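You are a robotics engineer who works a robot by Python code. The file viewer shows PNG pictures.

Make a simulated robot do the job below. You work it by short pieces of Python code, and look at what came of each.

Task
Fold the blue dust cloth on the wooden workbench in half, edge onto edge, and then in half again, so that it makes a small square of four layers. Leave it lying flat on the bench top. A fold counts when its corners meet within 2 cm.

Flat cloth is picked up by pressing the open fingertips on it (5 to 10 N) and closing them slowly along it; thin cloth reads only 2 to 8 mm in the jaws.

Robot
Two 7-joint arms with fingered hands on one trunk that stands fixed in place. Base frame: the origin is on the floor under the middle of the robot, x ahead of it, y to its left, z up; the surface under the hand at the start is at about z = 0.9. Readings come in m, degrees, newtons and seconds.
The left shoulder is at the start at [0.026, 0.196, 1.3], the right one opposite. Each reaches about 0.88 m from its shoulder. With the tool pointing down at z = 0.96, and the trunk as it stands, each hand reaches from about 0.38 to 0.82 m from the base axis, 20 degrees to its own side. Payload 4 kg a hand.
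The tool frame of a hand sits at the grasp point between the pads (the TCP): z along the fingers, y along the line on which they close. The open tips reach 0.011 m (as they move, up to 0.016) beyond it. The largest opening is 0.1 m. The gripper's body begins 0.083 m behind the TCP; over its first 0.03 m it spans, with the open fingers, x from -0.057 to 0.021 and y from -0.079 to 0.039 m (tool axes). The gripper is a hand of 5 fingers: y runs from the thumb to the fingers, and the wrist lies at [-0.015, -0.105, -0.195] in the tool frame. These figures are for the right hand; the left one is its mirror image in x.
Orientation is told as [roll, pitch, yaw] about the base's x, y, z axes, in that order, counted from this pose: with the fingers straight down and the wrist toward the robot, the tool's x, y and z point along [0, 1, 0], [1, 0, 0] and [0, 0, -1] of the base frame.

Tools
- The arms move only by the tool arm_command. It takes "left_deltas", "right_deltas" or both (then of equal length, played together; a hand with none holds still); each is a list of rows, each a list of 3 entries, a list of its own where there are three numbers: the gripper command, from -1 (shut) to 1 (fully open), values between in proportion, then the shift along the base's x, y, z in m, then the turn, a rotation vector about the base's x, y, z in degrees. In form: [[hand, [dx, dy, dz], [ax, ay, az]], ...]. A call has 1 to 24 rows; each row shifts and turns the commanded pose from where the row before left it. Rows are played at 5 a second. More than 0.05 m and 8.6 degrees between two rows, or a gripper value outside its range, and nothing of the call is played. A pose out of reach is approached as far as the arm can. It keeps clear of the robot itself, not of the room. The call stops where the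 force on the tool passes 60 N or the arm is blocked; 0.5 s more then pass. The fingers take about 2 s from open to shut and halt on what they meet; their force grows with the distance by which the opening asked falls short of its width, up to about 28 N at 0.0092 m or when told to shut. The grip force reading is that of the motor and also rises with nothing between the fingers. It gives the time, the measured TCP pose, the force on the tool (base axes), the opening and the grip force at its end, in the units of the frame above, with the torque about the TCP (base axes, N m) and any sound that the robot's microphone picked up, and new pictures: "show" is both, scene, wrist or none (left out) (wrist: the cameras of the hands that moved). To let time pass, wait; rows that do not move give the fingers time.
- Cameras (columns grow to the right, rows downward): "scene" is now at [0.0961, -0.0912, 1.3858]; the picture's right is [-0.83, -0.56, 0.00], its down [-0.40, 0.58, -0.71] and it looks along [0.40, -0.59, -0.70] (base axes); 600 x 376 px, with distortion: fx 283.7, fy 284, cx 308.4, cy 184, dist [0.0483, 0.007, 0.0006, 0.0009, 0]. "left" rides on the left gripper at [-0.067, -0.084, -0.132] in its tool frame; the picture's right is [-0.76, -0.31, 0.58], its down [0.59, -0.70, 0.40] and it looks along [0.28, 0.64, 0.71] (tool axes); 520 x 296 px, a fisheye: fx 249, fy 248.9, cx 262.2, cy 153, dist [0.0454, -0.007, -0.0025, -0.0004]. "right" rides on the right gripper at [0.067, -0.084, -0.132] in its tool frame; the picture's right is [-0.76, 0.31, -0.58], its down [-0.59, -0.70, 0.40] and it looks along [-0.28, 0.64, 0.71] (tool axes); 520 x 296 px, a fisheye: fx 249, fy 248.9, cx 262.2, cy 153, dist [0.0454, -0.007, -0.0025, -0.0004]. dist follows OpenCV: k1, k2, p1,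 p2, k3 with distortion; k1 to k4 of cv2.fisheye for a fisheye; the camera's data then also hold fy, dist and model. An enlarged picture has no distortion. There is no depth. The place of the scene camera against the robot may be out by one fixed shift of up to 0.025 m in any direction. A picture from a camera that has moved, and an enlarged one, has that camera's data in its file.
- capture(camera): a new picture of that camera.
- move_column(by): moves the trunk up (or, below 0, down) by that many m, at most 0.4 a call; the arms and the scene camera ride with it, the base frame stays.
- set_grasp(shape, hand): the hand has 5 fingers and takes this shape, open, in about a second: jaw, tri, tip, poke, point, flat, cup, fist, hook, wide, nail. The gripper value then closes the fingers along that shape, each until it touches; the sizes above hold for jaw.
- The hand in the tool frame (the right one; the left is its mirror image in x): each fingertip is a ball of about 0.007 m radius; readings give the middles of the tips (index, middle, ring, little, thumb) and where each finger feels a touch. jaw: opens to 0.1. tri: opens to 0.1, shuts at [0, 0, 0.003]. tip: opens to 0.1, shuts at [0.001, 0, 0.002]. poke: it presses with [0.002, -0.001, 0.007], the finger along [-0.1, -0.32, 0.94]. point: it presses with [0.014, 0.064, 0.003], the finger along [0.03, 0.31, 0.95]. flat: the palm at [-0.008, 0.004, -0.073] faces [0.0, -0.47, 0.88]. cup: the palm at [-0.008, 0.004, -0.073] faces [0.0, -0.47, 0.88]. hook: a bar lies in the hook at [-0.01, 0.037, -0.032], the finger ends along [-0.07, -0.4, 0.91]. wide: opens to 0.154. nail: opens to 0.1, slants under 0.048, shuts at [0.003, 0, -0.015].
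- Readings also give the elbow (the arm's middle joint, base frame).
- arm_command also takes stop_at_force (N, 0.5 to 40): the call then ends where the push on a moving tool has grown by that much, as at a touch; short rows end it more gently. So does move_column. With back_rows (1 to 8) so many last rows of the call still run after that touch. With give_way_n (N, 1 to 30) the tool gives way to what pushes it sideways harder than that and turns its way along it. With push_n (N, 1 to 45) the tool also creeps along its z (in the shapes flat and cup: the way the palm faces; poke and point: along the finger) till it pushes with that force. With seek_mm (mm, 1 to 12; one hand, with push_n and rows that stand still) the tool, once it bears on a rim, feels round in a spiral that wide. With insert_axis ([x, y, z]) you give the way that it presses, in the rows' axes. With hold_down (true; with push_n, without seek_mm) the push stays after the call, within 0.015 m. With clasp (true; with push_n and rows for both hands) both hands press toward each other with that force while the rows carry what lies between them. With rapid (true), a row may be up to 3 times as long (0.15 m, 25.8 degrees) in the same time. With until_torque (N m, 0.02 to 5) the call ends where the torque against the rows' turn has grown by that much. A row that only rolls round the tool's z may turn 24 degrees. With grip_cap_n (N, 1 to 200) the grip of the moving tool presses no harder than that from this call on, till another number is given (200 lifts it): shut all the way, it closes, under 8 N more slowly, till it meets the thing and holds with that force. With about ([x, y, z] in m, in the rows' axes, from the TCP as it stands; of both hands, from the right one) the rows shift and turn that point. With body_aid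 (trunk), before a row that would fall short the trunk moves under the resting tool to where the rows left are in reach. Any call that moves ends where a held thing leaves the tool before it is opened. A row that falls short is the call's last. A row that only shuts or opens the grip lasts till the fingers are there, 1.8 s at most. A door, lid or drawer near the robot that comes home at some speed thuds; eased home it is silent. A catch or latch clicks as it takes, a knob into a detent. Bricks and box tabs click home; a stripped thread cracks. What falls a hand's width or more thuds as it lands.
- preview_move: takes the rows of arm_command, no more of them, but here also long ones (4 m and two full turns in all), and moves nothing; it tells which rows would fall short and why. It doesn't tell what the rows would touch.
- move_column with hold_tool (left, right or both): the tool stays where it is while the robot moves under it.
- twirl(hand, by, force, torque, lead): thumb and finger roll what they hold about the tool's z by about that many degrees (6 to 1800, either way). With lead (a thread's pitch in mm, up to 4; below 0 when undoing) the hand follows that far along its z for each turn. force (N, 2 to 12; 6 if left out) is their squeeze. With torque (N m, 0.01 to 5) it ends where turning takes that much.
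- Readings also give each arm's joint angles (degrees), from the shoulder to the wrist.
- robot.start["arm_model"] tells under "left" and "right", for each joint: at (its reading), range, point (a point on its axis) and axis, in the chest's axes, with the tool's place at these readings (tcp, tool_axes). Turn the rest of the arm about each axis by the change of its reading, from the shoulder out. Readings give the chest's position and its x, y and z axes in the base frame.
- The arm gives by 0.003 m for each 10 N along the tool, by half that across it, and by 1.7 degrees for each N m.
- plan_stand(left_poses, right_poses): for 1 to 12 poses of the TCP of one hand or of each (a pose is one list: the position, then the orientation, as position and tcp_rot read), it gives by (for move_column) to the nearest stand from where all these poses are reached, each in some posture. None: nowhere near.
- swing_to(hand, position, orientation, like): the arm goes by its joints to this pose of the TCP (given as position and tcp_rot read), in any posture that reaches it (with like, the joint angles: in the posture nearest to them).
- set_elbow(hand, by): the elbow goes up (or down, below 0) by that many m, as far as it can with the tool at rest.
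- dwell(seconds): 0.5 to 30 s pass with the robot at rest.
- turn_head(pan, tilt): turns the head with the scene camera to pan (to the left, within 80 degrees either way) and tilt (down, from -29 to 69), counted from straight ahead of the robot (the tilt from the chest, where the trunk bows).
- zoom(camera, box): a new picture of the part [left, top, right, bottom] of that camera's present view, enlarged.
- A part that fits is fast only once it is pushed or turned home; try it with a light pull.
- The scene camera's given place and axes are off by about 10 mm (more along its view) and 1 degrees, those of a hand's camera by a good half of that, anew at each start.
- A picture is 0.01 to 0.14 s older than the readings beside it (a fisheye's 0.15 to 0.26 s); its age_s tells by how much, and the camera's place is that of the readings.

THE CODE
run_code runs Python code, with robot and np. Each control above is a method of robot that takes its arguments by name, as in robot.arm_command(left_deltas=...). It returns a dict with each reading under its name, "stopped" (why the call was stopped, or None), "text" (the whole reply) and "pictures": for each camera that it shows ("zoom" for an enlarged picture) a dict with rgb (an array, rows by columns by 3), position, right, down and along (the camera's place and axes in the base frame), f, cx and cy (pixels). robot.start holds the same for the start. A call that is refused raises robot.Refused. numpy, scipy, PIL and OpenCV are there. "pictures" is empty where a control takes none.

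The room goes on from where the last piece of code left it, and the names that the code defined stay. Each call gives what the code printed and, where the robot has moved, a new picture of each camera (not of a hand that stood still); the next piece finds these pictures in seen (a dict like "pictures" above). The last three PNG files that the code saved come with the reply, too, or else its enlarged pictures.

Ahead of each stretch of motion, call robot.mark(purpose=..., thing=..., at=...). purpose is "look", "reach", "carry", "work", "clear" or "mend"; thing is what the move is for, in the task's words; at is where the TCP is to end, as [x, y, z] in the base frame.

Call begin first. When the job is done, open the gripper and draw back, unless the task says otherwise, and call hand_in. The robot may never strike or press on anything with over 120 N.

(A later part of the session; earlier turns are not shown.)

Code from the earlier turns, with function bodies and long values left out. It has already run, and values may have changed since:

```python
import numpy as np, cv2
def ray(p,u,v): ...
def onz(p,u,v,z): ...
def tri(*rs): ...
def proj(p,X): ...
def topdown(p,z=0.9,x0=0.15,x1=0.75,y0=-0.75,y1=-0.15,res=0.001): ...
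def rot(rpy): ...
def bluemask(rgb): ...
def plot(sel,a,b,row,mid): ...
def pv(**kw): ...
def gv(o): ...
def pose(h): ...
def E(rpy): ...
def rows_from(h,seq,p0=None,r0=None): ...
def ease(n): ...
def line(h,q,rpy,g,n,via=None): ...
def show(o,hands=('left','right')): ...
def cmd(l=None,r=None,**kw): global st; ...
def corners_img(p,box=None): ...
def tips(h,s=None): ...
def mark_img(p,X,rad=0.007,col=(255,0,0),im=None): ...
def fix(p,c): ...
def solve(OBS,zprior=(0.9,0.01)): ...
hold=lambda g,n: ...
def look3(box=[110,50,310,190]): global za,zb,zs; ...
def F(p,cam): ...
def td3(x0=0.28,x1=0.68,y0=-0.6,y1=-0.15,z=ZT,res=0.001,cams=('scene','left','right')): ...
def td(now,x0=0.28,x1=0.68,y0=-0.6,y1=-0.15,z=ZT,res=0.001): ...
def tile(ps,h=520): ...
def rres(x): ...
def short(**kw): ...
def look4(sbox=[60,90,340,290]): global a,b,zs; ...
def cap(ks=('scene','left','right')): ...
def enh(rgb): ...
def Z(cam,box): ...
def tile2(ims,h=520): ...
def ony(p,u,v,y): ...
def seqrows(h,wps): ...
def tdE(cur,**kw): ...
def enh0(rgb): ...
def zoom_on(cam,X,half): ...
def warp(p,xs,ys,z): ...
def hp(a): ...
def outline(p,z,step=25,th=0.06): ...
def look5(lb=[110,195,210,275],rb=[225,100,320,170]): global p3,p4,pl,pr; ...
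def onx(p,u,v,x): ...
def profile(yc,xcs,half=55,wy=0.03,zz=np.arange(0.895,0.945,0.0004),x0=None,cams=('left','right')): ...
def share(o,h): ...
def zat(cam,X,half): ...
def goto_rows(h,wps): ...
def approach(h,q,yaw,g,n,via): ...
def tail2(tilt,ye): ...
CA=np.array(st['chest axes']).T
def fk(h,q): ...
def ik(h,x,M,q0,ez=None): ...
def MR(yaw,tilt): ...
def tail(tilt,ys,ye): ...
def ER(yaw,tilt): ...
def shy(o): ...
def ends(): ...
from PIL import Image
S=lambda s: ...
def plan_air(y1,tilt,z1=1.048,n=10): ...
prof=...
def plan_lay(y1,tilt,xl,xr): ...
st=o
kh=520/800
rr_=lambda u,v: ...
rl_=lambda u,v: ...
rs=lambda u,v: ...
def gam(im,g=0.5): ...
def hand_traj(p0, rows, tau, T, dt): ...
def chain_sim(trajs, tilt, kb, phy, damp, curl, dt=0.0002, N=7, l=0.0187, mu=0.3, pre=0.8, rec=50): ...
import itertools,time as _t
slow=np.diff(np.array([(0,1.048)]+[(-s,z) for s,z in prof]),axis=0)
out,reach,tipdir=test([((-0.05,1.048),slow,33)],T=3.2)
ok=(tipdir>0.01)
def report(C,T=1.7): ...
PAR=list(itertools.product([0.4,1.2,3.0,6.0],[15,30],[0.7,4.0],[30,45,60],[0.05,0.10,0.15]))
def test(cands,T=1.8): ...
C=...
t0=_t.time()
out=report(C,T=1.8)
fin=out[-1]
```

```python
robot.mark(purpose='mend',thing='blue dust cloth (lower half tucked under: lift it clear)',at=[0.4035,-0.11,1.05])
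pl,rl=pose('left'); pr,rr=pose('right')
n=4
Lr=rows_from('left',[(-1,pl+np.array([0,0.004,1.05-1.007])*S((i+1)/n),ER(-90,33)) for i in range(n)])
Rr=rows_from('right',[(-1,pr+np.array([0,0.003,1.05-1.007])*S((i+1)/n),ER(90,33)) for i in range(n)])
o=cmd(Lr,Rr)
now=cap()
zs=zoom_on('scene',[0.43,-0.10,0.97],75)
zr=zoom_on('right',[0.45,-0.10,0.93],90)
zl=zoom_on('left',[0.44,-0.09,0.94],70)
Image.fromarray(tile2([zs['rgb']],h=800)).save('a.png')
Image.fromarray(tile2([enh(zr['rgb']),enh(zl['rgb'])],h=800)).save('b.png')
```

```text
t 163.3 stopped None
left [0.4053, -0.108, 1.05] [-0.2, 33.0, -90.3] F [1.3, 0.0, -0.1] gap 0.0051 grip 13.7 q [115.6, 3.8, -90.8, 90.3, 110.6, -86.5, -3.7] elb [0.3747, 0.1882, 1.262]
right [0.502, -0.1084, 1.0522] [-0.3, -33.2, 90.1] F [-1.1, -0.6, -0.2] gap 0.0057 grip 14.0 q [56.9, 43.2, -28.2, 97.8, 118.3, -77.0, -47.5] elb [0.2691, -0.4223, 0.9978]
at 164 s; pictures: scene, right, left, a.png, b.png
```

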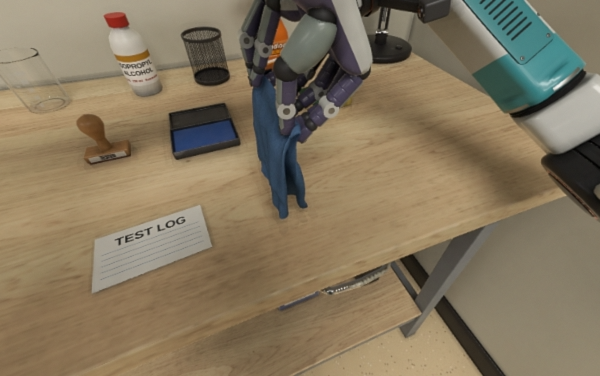

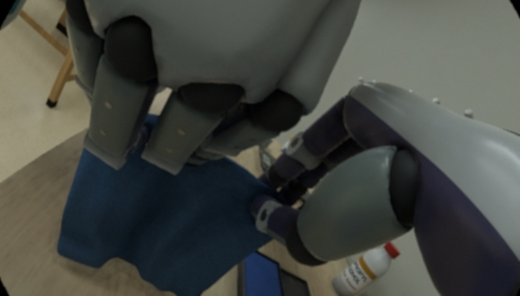

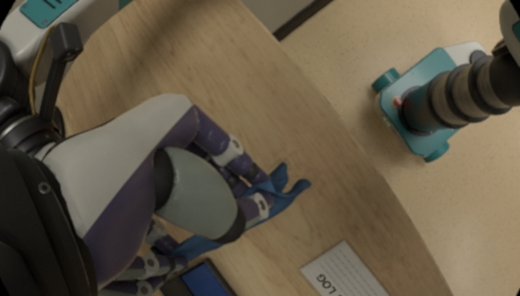

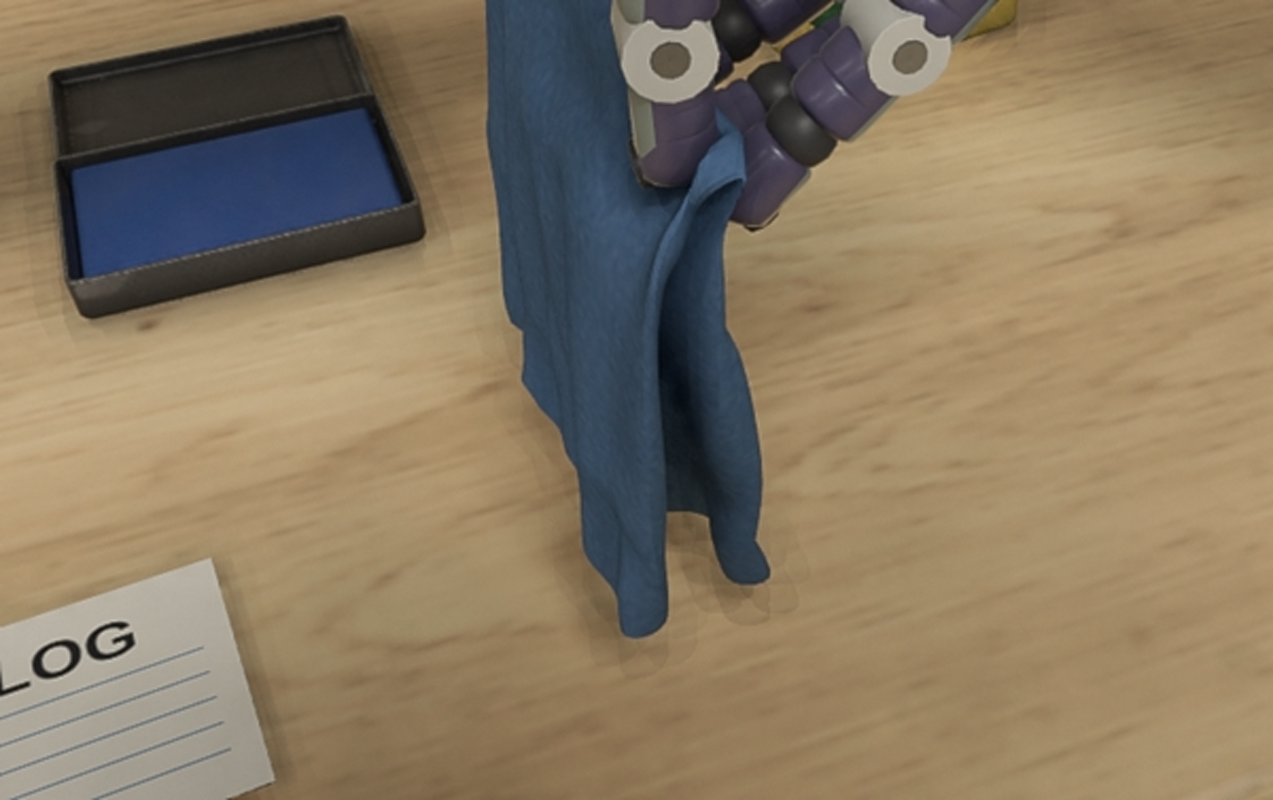

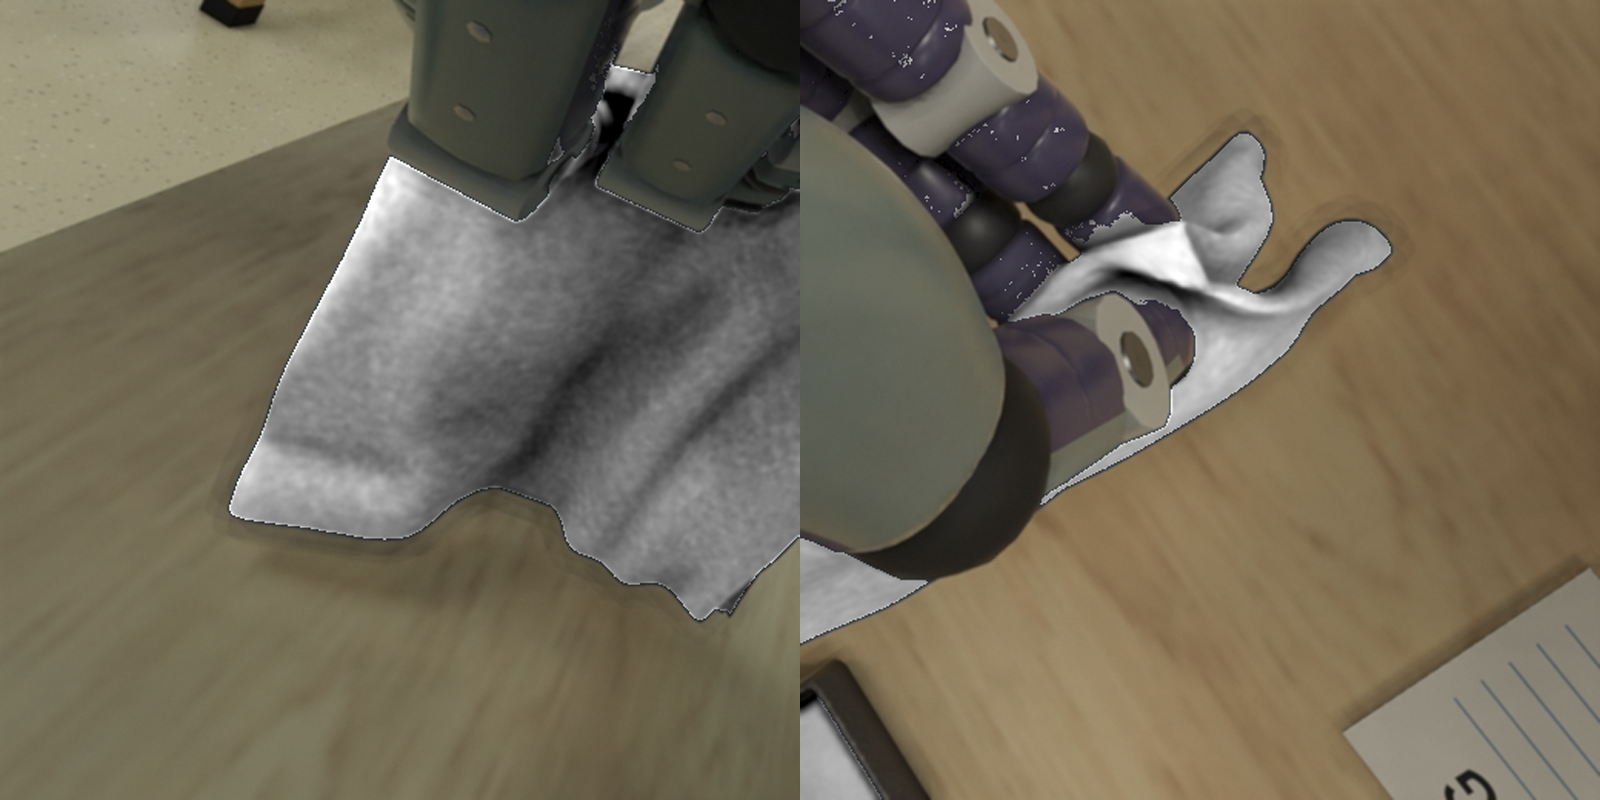

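```python
sw=[(0.08,0),(-0.09,-0.05),(-0.07,-0.04),(-0.035,-0.02),(-0.01,-0.006)]
rowsS=[[-1,[0,a,b],[0,0,0]] for a,b in sw]
print(robot.preview_move(left_deltas=rowsS,right_deltas=rowsS)['text'][:900])
PAR=list(itertools.product([0.4,1.2,3.0,6.0],[15,30],[0.7,4.0],[30,45],[0.05,0.10,0.15]))
out=report({'sw':((-0.108,1.051),sw,33)},T=1.8)
tip=out[:,:,-1]; low=tip[...,1]<0.912
print('max tip y when low',np.percentile([tip[:,i,0][low[:,i]].max() for i in range(tip.shape[1])],[5,50,95]))
```

```text
every row is in reach
left fingertips at the last pose, as now bent (base frame): [[0.399, -0.242, 0.926], [0.416, -0.24, 0.927], [0.433, -0.238, 0.931], [0.447, -0.246, 0.941], [0.404, -0.23, 0.935]]
right fingertips at the last pose, as now bent (base frame): [[0.496, -0.223, 0.939], [0.513, -0.225, 0.938], [0.529, -0.23, 0.937], [0.544, -0.235, 0.949], [0.501, -0.236, 0.933]]
sw 1.0 {'kb': [1.0, 1.0, 1.0, 1.0], 'phy': [1.0, 1.0], 'damp': [1.0, 1.0], 'curl': [1.0, 1.0], 'tau': [1.0, 1.0, 1.0]}
max tip y when low [-0.0585 -0.0334 -0.0146]
at 164 s; pictures: scene
```

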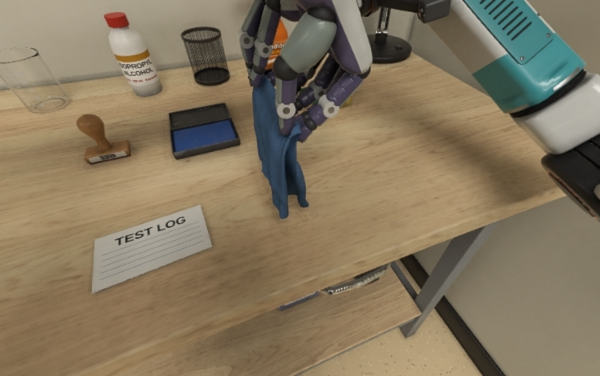

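```python
robot.mark(purpose='work',thing='blue dust cloth (second fold: swing the two halves flat onto the bench)',at=[0.405,-0.233,0.935])
t_before=st['time_s']
o=cmd(rowsS,rowsS,rapid=True)
print(o['text'][:300])
now=cap()
zs=zoom_on('scene',[0.45,-0.16,0.91],70)
zr=zoom_on('right',[0.45,-0.16,0.905],90)
zl=zoom_on('left',[0.45,-0.14,0.91],90)
Image.fromarray(tile2([zs['rgb']],h=800)).save('a.png')
Image.fromarray(tile2([enh(zr['rgb']),enh(zl['rgb'])],h=800)).save('b.png')
```

```text
t 166.6 stopped None
left [0.404, -0.2372, 0.9304] [-0.2, 33.1, -90.2] F [2.3, -0.2, 0.1] gap 0.005 grip 13.8 q [100.4, -18.5, -93.2, 67.0, 96.7, -83.5, -4.8] elb [0.362, 0.0581, 1.1614]
right [0.5022, -0.2335, 0.9362] [0.1, -33.0, 89.8] F [-2.4, -0.2, 0.2] gap 0.0057 grip 14.0 q [42.3, 50.9, -22.2, 84.3, 124.4, -86.5, -72.0] elb [0.2069, -0.4556, 0.9744]
time_s: 166.6
left_position: [0.404, -0.2372, 0.9304]
left_tcp_rot: [-0.2, 33.1, -90.2]
left_contact_force: [2.3, -0.2, 0.1]
left_wrist_torque: [0.01, 0.02, 0.0]
left_finger_gap: 0.005
left_grip_force: 13.8
left_shape: jaw
left_fingertips: [[-0.0056, 0.0113, 0.0036], [0.0106, 0.0091, 0.0036], [0.028
at 167 s; pictures: scene, right, left, a.png, b.png
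```

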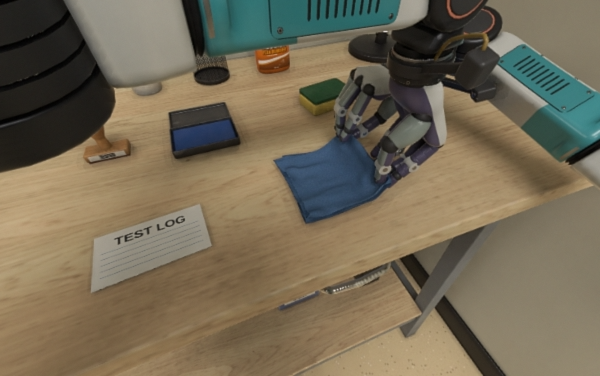

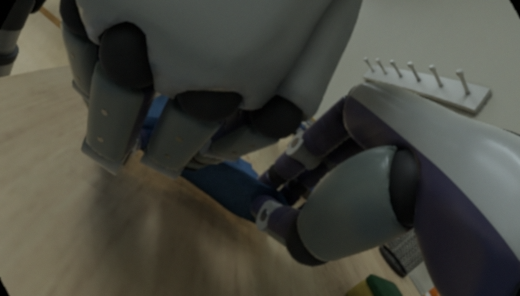

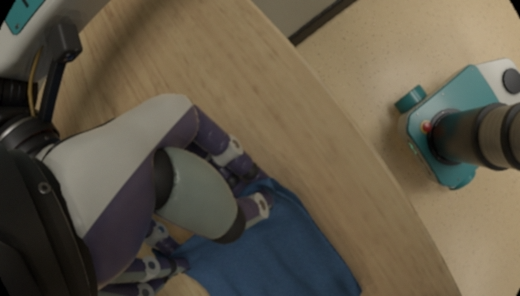

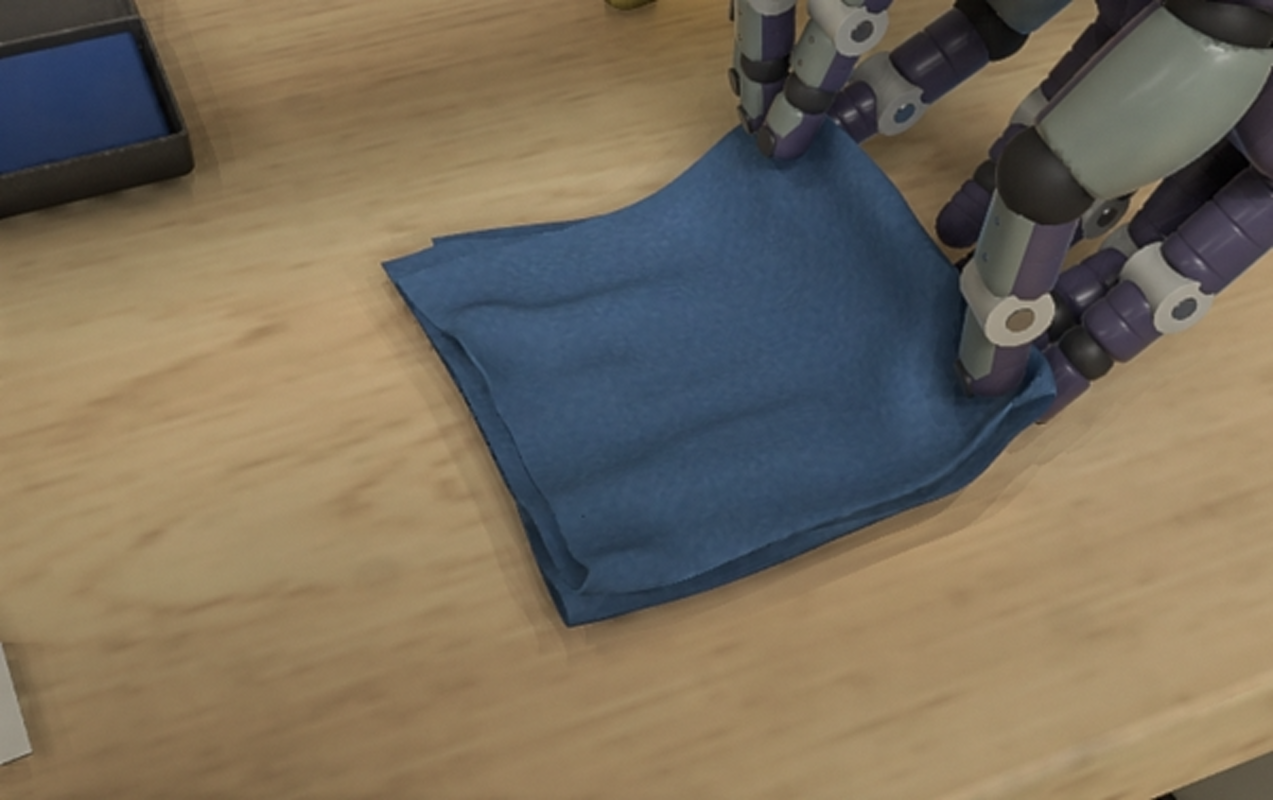

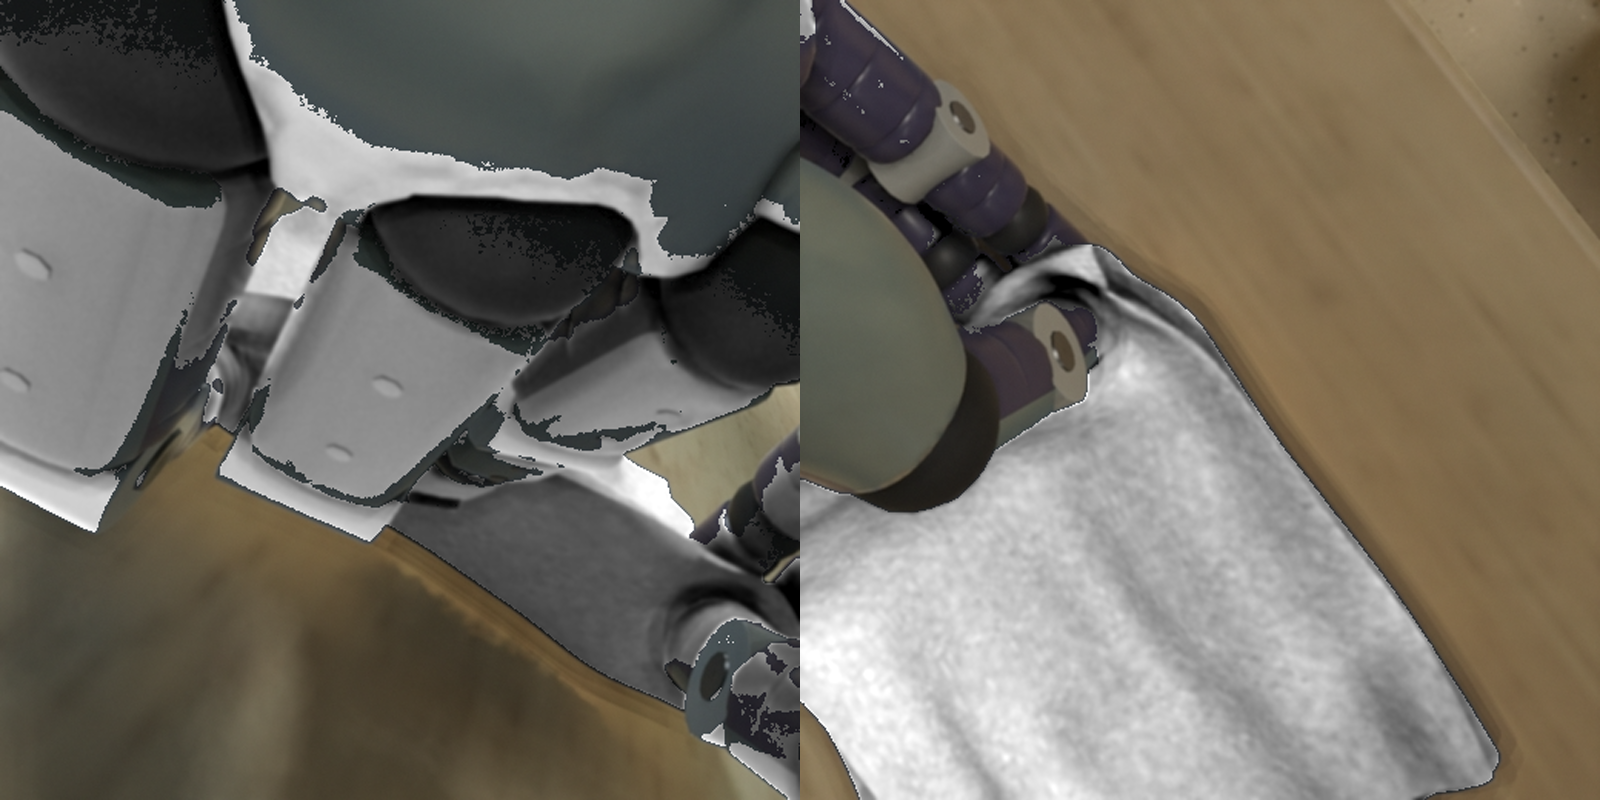

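```python
za=zoom_on('scene',[0.515,-0.125,0.908],24)
zb=zoom_on('scene',[0.40,-0.125,0.908],24)
Image.fromarray(tile2([gam(za['rgb'],0.7)],h=800)).save('a.png')
Image.fromarray(tile2([gam(zb['rgb'],0.7)],h=800)).save('b.png')
k8=zs['rgb'].shape[0]/800
for nm,(u,v) in dict(A=(383,263),D=(433,239),nl=(568,626),nu=(585,592)).items():
    print(nm,[onz(zs,u*k8,v*k8,z) for z in (0.905,0.912,0.918)])
```

```text
A [array([ 0.5336, -0.1166,  0.905 ]), array([ 0.5255, -0.1148,  0.912 ]), array([ 0.5185, -0.1133,  0.918 ])]
D [array([ 0.5382, -0.1332,  0.905 ]), array([ 0.53 , -0.131,  0.912]), array([ 0.5229, -0.1291,  0.918 ])]
nl [array([ 0.3942, -0.1178,  0.905 ]), array([ 0.3893, -0.1159,  0.912 ]), array([ 0.3851, -0.1143,  0.918 ])]
nu [array([ 0.4018, -0.1251,  0.905 ]), array([ 0.3967, -0.1231,  0.912 ]), array([ 0.3924, -0.1214,  0.918 ])]
at 167 s; pictures: a.png, b.png
```

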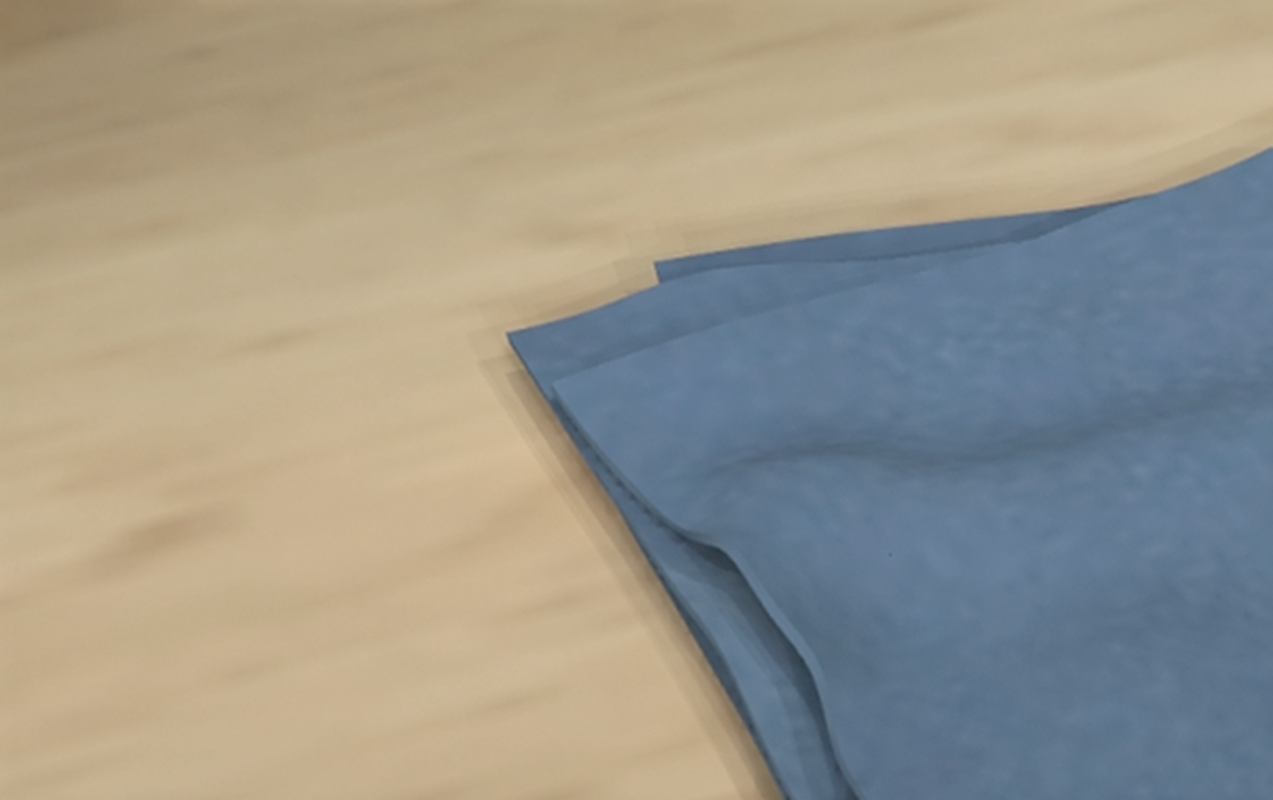

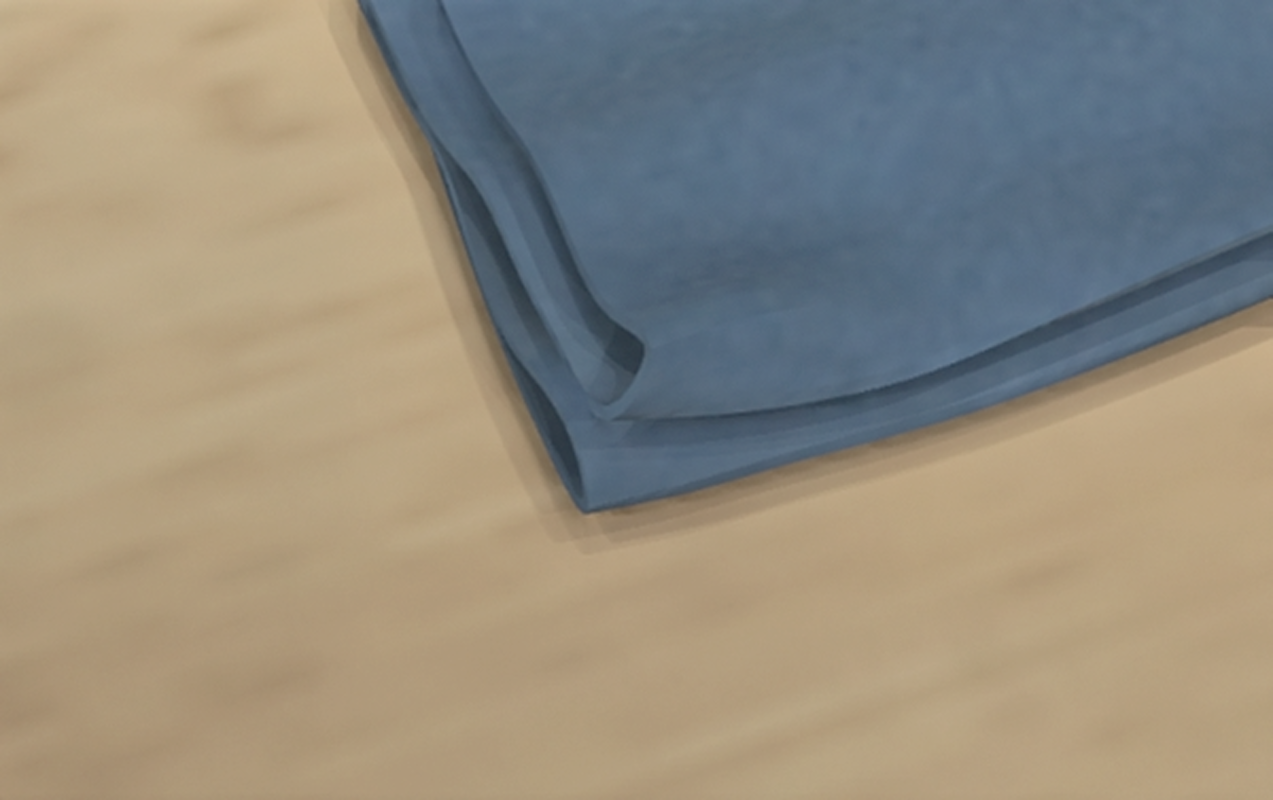

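```python
ka=za['rgb'].shape[0]/800
for nm,(u,v),zz_ in [('A',(553,384),(0.912,0.916)),('D',(508,333),(0.908,0.912)),('C',(655,262),(0.904,0.907)),('Cedge',(1130,200),(0.904,0.907)),('Aedge',(1040,238),(0.912,0.916))]:
    print(nm,[onz(za,u*ka,v*ka,z) for z in zz_])
for u,v in [(400,530),(500,600),(600,670),(680,710)]: print(onz(zr,u*kh,v*kh,0.904))
acc=np.mean([zoom_on('right',[0.49,-0.22,0.915],50)['rgb'].astype(float) for _ in range(5)],0)
zr2=zoom_on('right',[0.49,-0.22,0.915],50)
zf=zoom_on('scene',[0.515,-0.20,0.92],30)
Image.fromarray(tile2([gam(acc.astype(np.uint8),0.5)],h=800)).save('a.png')
Image.fromarray(tile2([gam(zf['rgb'],0.7)],h=800)).save('b.png')
print(tips('left'),tips('right'))
```

```text
A [array([ 0.5172, -0.1162,  0.912 ]), array([ 0.5127, -0.1151,  0.916 ])]
D [array([ 0.5306, -0.1155,  0.908 ]), array([ 0.526 , -0.1144,  0.912 ])]
C [array([ 0.54  , -0.1333,  0.904 ]), array([ 0.5365, -0.1324,  0.907 ])]
Cedge [array([ 0.5306, -0.181 ,  0.904 ]), array([ 0.5272, -0.1796,  0.907 ])]
Aedge [array([ 0.5194, -0.1669,  0.912 ]), array([ 0.5149, -0.1651,  0.916 ])]
[ 0.4521 -0.2145  0.904 ]
[ 0.4742 -0.216   0.904 ]
[ 0.4977 -0.2176  0.904 ]
[ 0.5179 -0.214   0.904 ]
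[[ 0.3984 -0.2447  0.9212]
 [ 0.4146 -0.2429  0.9224]
 [ 0.4321 -0.2409  0.927 ]
 [ 0.4457 -0.2484  0.9371]
 [ 0.4028 -0.2332  0.9319]] [[ 0.496  -0.223   0.9393]
 [ 0.5133 -0.225   0.9381]
 [ 0.5301 -0.2307  0.9374]
 [ 0.5444 -0.235   0.9497]
 [ 0.5015 -0.2365  0.9339]]
at 167 s; pictures: a.png, b.png
```

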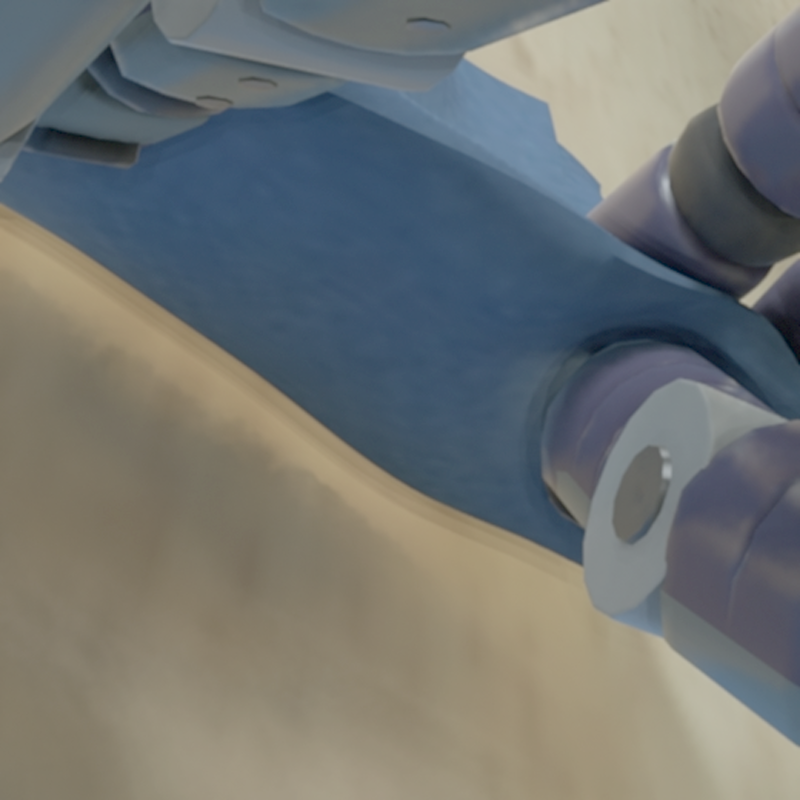

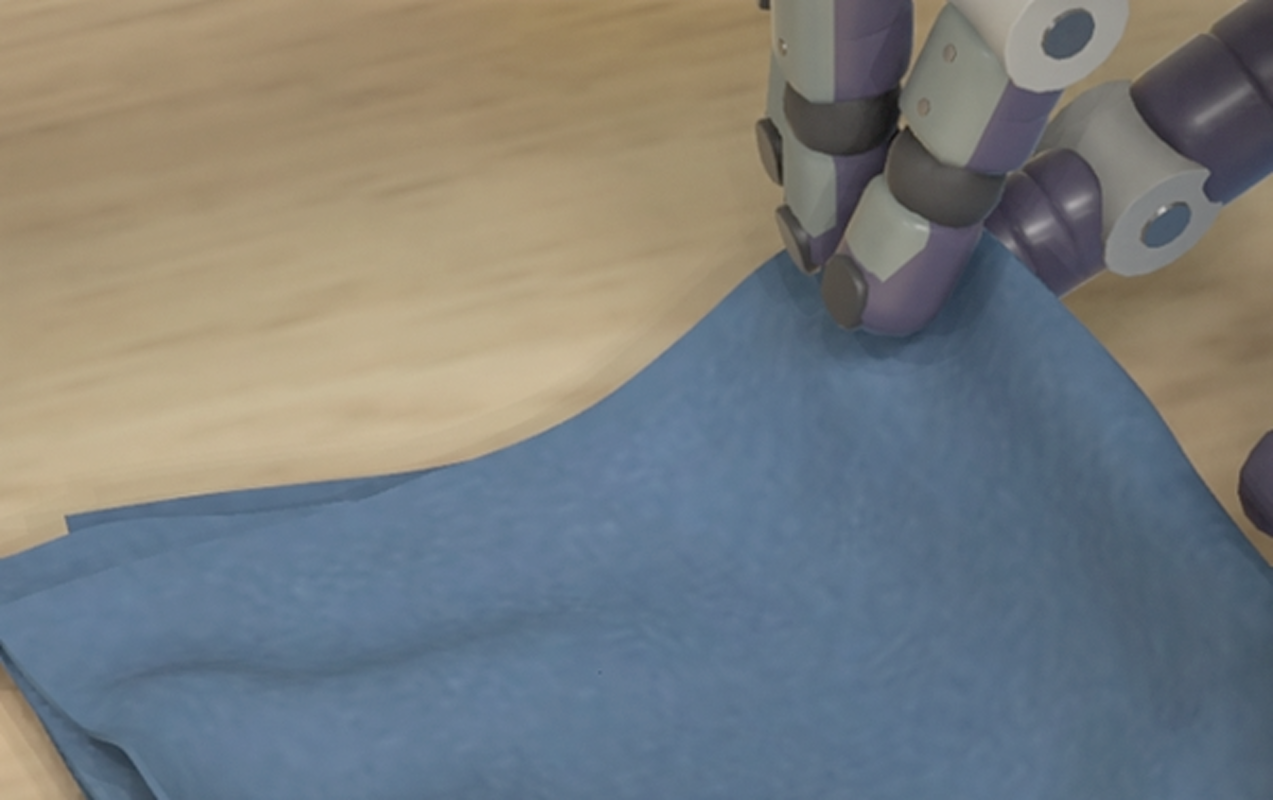

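```python
def avgzoom(cam,X,half,n=5):
    ps=[zoom_on(cam,X,half) for _ in range(n)]
    q=dict(ps[0]); q['rgb']=np.mean([p['rgb'].astype(float) for p in ps],0).astype(np.uint8); return q
zr3=avgzoom('right',[0.52,-0.125,0.912],22)
Image.fromarray(tile2([gam(zr3['rgb'],0.55),enh(zr3['rgb'])],h=800)).save('a.png')
for nm,(u,v) in [('A',(553,384)),('D',(508,333)),('C',(655,262))]:
    print(nm,[(z,(proj(zr3,onz(za,u*ka,v*ka,z))[0]/kh).round()) for z in (0.904,0.908,0.912,0.916,0.92)])
```

```text
A [(0.904, array([395., 476.])), (0.908, array([385., 413.])), (0.912, array([375., 350.])), (0.916, array([365., 286.])), (0.92, array([355., 222.]))]
D [(0.904, array([467., 521.])), (0.908, array([457., 459.])), (0.912, array([446., 396.])), (0.916, array([436., 333.])), (0.92, array([425., 269.]))]
C [(0.904, array([520., 639.])), (0.908, array([509., 572.])), (0.912, array([497., 505.])), (0.916, array([486., 438.])), (0.92, array([474., 370.]))]
at 167 s; pictures: a.png
```

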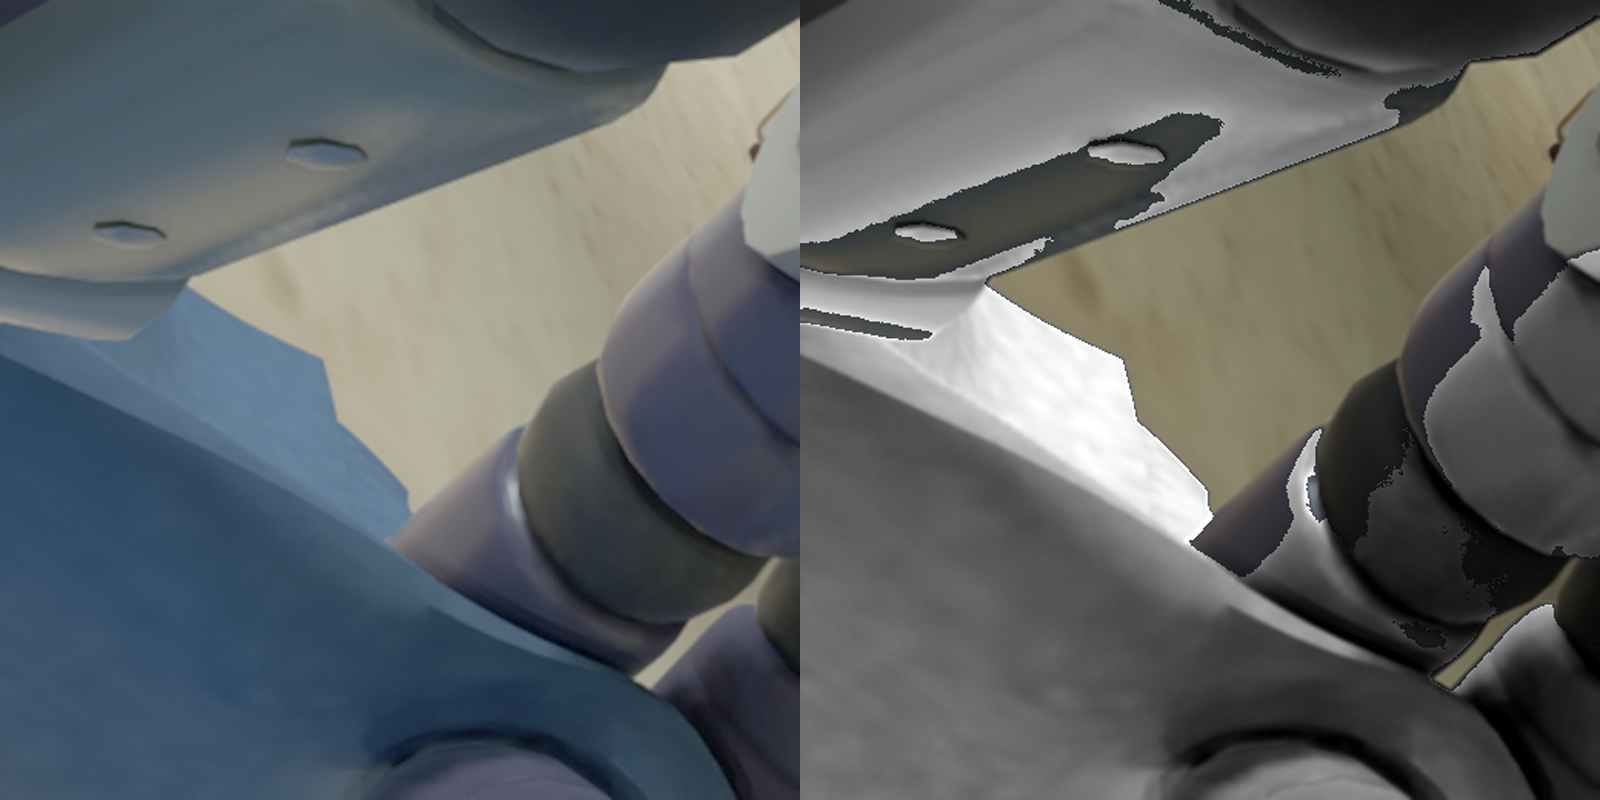

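```python
def contrast(im):
    x=im.astype(float); m=(x[...,2]>x[...,0]+8)
    g=x.sum(2); lo,hi=np.percentile(g[m],0.3),np.percentile(g[m],99.7)
    y=((g-lo)/(hi-lo)).clip(0,1)*255
    out=im.copy(); out[m]=np.dstack([y]*3)[m].astype(np.uint8); return out
e1=avgzoom('scene',[0.505,-0.12,0.907],16,8)
e2=avgzoom('scene',[0.455,-0.12,0.907],16,8)
Image.fromarray(tile2([contrast(e1['rgb'])],h=800)).save('a.png')
Image.fromarray(tile2([contrast(e2['rgb'])],h=800)).save('b.png')
```

```text
at 167 s; pictures: a.png, b.png
```

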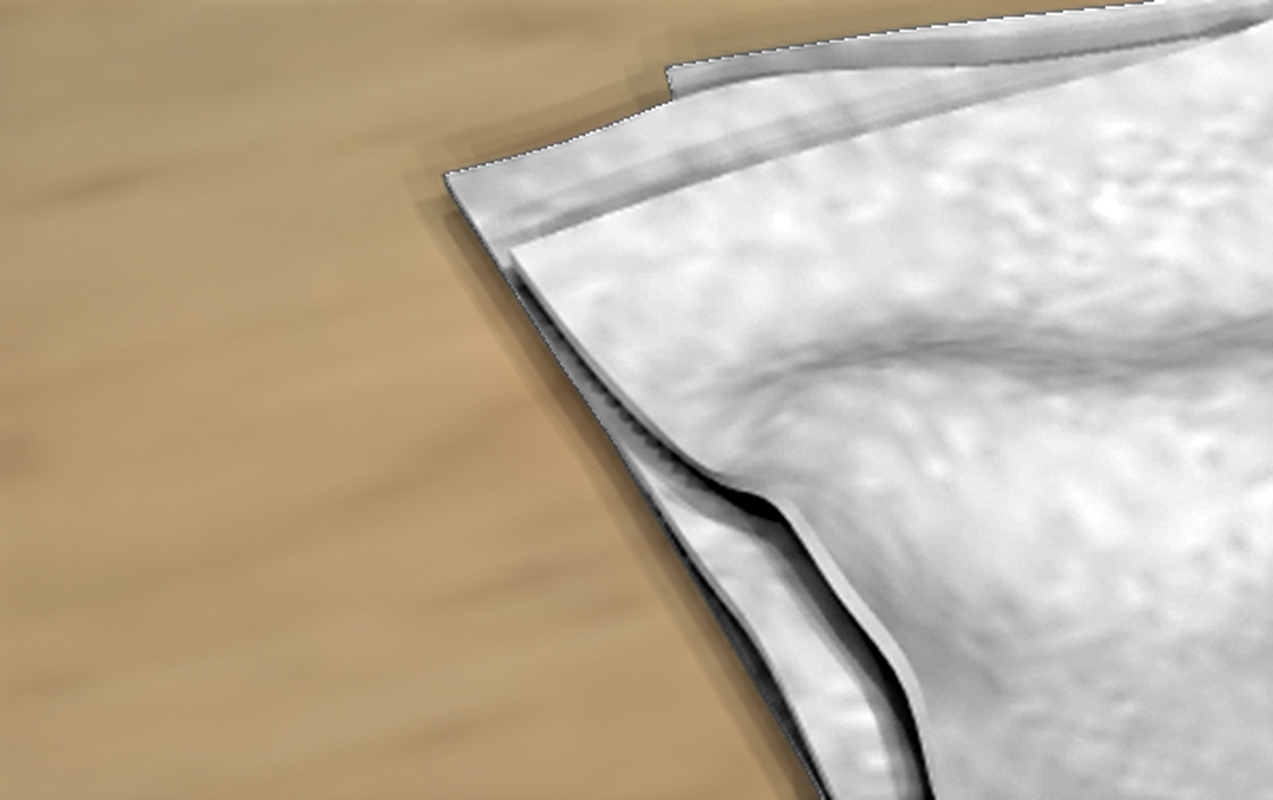

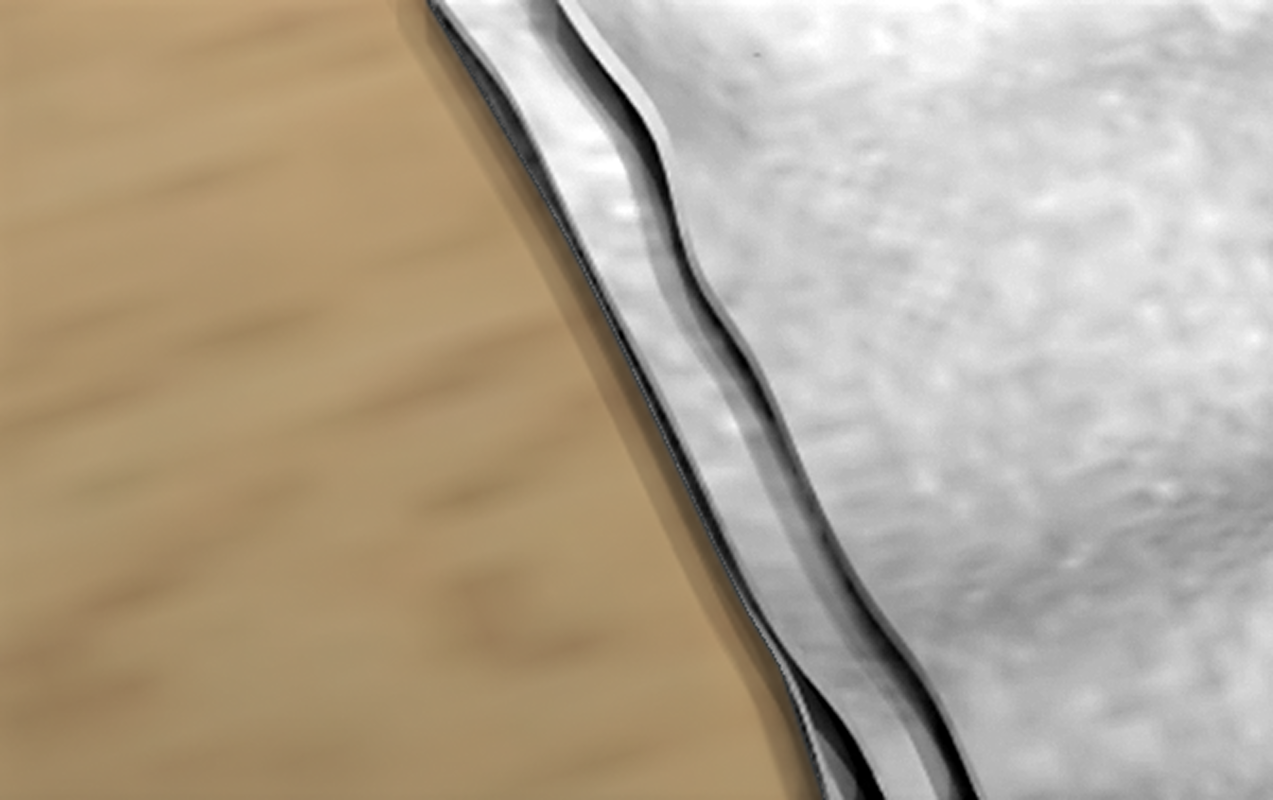

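```python
print([ (j['range']) for j in robot.start['arm_model']['right']['joints']] if 'joints' in robot.start['arm_model']['right'] else robot.start['arm_model']['right'])
pl,rl=pose('left'); pr,rr=pose('right')
def flip_plan(y0,t0,t1=None):
    t1=t0 if t1 is None else t1
    n=8; L_=[];R_=[]
    for i in range(n):
        s=S((i+1)/n); t=33+(t0-33)*s
        L_.append((-1,[pl[0],pl[1]+(y0-0.001-pl[1])*s,pl[2]+(1.051-pl[2])*s],ER(-90,t)))
        R_.append((-1,[pr[0],pr[1]+(y0+0.001-pr[1])*s,pr[2]+(1.051-pr[2])*s],ER(90,t)))
    y,z=y0,1.051
    for k,(a,b) in enumerate(sw):
        y-=a; z+=b; t=t0+(t1-t0)*[0,0.35,0.7,0.9,1][k]
        L_.append((-1,[pl[0],y-0.001,z],ER(-90,t))); R_.append((-1,[pr[0],y+0.001,z],ER(90,t)))
    return L_,R_
for y0,t0,t1 in [(-0.21,0,0),(-0.21,0,-15),(-0.21,0,-25),(-0.21,-10,-30),(-0.19,0,-30),(-0.21,10,-20)]:
    L_,R_=flip_plan(y0,t0,t1)
    print(y0,t0,t1,short(left_deltas=rows_from('left',L_),right_deltas=rows_from('right',R_)))
```

```text
{'at': [12.54, 145.44, -46.44, 143.04, 23.34, -5.53, 101.37], 'range': [[-66.0, 170.0], [-23.0, 147.0], [-147.0, 147.0], [2.0, 144.0], [-164.0, 164.0], [-115.0, 115.0], [-172.0, 172.0]], 'point': [[0.0195, -0.1251, 0.0003], [0.0195, -0.196, 0.0003], [0.0011, -0.2544, 0.0831], [-0.0187, -0.4088, 0.2686], [0.0575, -0.4241, 0.1967], [0.187, -0.4038, 0.0258], [0.221, -0.4038, -0.0174]], 'axis': [[0.0, -1.0, 0.0001], [-0.9761, 0.0, -0.2174], [-0.179, -0.5671, 0.8039], [0.6223, 0.5676, 0.539], [0.6012, 0.0944, -0.7935], [0.77, 0.1971, 0.6068], [0.619, -0.0001, -0.7854]], 'slides': [False, False, False, False, False, False, False], 'tcp': [0.2964, -0.3888, -0.1668], 'tool_axes': [[0.0001, 1.0, -0.0001], [0.9998, -0.0001, 0.0217], [0.0217, -0.0001, -0.9998]]}
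-0.21 0 0 every row is in reach
-0.21 0 -15 every row is in reach
-0.21 0 -25 every row is in reach
-0.21 -10 -30 every row is in reach
-0.19 0 -30 every row is in reach
-0.21 10 -20 every row is in reach
at 167 s; pictures: scene
```

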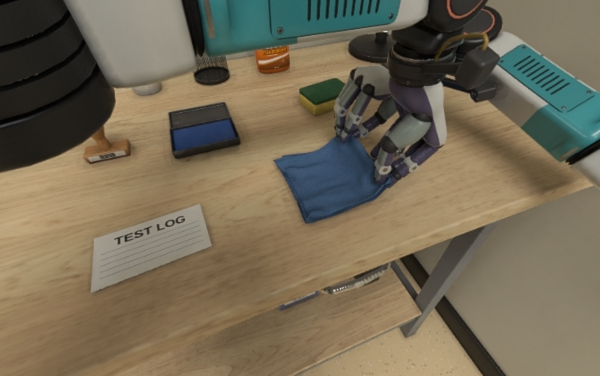

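```python
for y0,t0,t1 in [(-0.21,-20,-35),(-0.21,-30,-35),(-0.21,-33,-33),(-0.21,-25,-45),(-0.20,-20,-40)]:
    L_,R_=flip_plan(y0,t0,t1)
    print(y0,t0,t1,short(left_deltas=rows_from('left',L_),right_deltas=rows_from('right',R_)))
```

```text
-0.21 -20 -35 every row is in reach
-0.21 -30 -35 every row is in reach
-0.21 -33 -33 every row is in reach
-0.21 -25 -45 every row is in reach
-0.2 -20 -40 every row is in reach
at 167 s; pictures: scene
```

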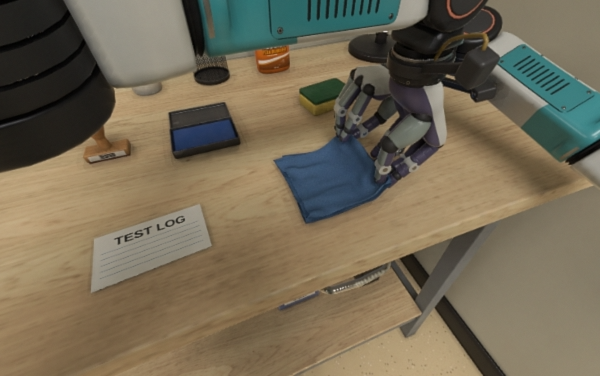

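```python
CP=np.array(st['chest position']); CA_=np.array(st['chest axes'])
print(CA, CA_)
print(fk('right',st['right_joint angles'])[0],fk('left',st['left_joint angles'])[0])
def track(h,seq):
    q=np.array(st[h+'_joint angles'],float); out=[]
    for g_,p_,r_ in seq:
        M=rot(r_.as_euler('xyz',degrees=True))
        q,err,el=ik(h,np.array(p_),M,q); out.append((q.copy(),err,el,fk(h,q)[2][5]))
    return out
for y0,t0,t1 in [(-0.21,-10,-30),(-0.21,-30,-35)]:
    L_,R_=flip_plan(y0,t0,t1)
    for h,sq in (('right',R_),('left',L_)):
        print(h,y0,t0,t1)
        for q,err,el,wr in track(h,sq)[6:]: print(q.round(0),round(err,3),el.round(2),wr.round(2))
```

```text
[[ 0.9955 -0.0002  0.095 ]
 [ 0.0002  1.     -0.0002]
 [-0.095   0.0002  0.9955]] [[ 0.9954  0.0004 -0.0958]
 [-0.0003  1.      0.0004]
 [ 0.0958 -0.0004  0.9954]]
[ 0.5022 -0.2348  0.9378] [ 0.4049 -0.237   0.9327]
right -0.21 -10 -30
[  76.   46.  -40.   95.  100. -105.  -41.] 0.0 [ 0.3  -0.43  1.08] [ 0.52 -0.29  1.25]
[  77.   45.  -41.   95.   99. -107.  -40.] 0.0 [ 0.3  -0.43  1.08] [ 0.52 -0.28  1.26]
[  76.   52.  -39.   90.  101. -110.  -50.] 0.0 [ 0.27 -0.46  1.09] [ 0.52 -0.36  1.26]
[  74.   44.  -46.   99.   92. -106.  -39.] 0.0 [ 0.3  -0.42  1.06] [ 0.52 -0.24  1.22]
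[  75.   34.  -53.  100.   83. -105.  -31.] 0.0 [ 0.33 -0.37  1.05] [ 0.52 -0.15  1.18]
[  75.   29.  -58.   98.   78. -105.  -28.] 0.0 [ 0.35 -0.34  1.04] [ 0.52 -0.1   1.16]
[  75.   27.  -60.   97.   77. -106.  -27.] 0.0 [ 0.35 -0.33  1.04] [ 0.52 -0.08  1.16]
left -0.21 -10 -30
[ 95.  10. -76. 100.  92. -59.   1.] 0.0 [0.39 0.23 1.15] [ 0.42 -0.08  1.22]
[ 95.  11. -75. 101.  92. -58.   1.] 0.0 [0.39 0.23 1.14] [ 0.42 -0.07  1.22]
[ 96.  -2. -77.  88.  90. -56.   1.] 0.0 [0.39 0.15 1.15] [ 0.42 -0.15  1.22]
[ 86.  17. -77. 107.  86. -48.  -1.] 0.0 [0.38 0.27 1.09] [ 0.42 -0.04  1.16]
[ 76.  31. -76. 116.  89. -40. -13.] 0.0 [0.34 0.35 1.04] [0.42 0.04 1.1 ]
[ 70.  38. -74. 118.  95. -37. -24.] 0.0 [0.31 0.39 1.02] [0.42 0.09 1.06]
[ 67.  40. -72. 118.  98. -36. -29.] 0.0 [0.3  0.4  1.01] [0.42 0.1  1.05]
right -0.21 -30 -35
[  83.   41.  -50.   96.   90. -115.  -36.] 0.0 [ 0.32 -0.4   1.1 ] [ 0.52 -0.21  1.27]
[  86.   40.  -54.   96.   90. -115.  -36.] 0.0 [ 0.33 -0.4   1.11] [ 0.52 -0.2   1.27]
[  86.   50.  -53.   94.   91. -115.  -46.] 0.0 [ 0.29 -0.44  1.12] [ 0.52 -0.28  1.27]
[  83.   41.  -58.   99.   87. -111.  -35.] 0.0 [ 0.32 -0.4   1.09] [ 0.52 -0.19  1.22]
[  81.   32.  -62.   98.   81. -108.  -28.] 0.0 [ 0.35 -0.36  1.07] [ 0.52 -0.11  1.18]
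[  80.   27.  -65.   96.   79. -107.  -26.] 0.0 [ 0.36 -0.33  1.07] [ 0.52 -0.07  1.16]
[  80.   26.  -66.   96.   78. -106.  -25.] 0.0 [ 0.36 -0.32  1.06] [ 0.52 -0.06  1.16]
left -0.21 -30 -35
[ 84.  18. -72. 109.  86. -42.  -2.] 0.0 [0.38 0.27 1.08] [ 0.42 -0.03  1.17]
[ 83.  19. -72. 110.  87. -40.  -3.] 0.0 [0.38 0.28 1.08] [ 0.42 -0.02  1.17]
[ 85.   6. -74.  99.  82. -39.   0.] 0.0 [0.39 0.2  1.08] [ 0.42 -0.1   1.17]
[ 77.  22. -74. 111.  84. -35.  -8.] 0.0 [0.36 0.3  1.04] [ 0.42 -0.01  1.11]
[ 69.  34. -72. 117.  93. -34. -23.] 0.0 [0.32 0.36 1.01] [0.42 0.06 1.07]
[ 63.  39. -69. 118. 100. -34. -33.] 0.0 [0.3  0.39 1.  ] [0.42 0.1  1.04]
[ 61.  41. -68. 118. 102. -34. -37.] 0.0 [0.29 0.4  0.99] [0.42 0.11 1.03]
at 167 s; pictures: none, as the robot has not moved
```

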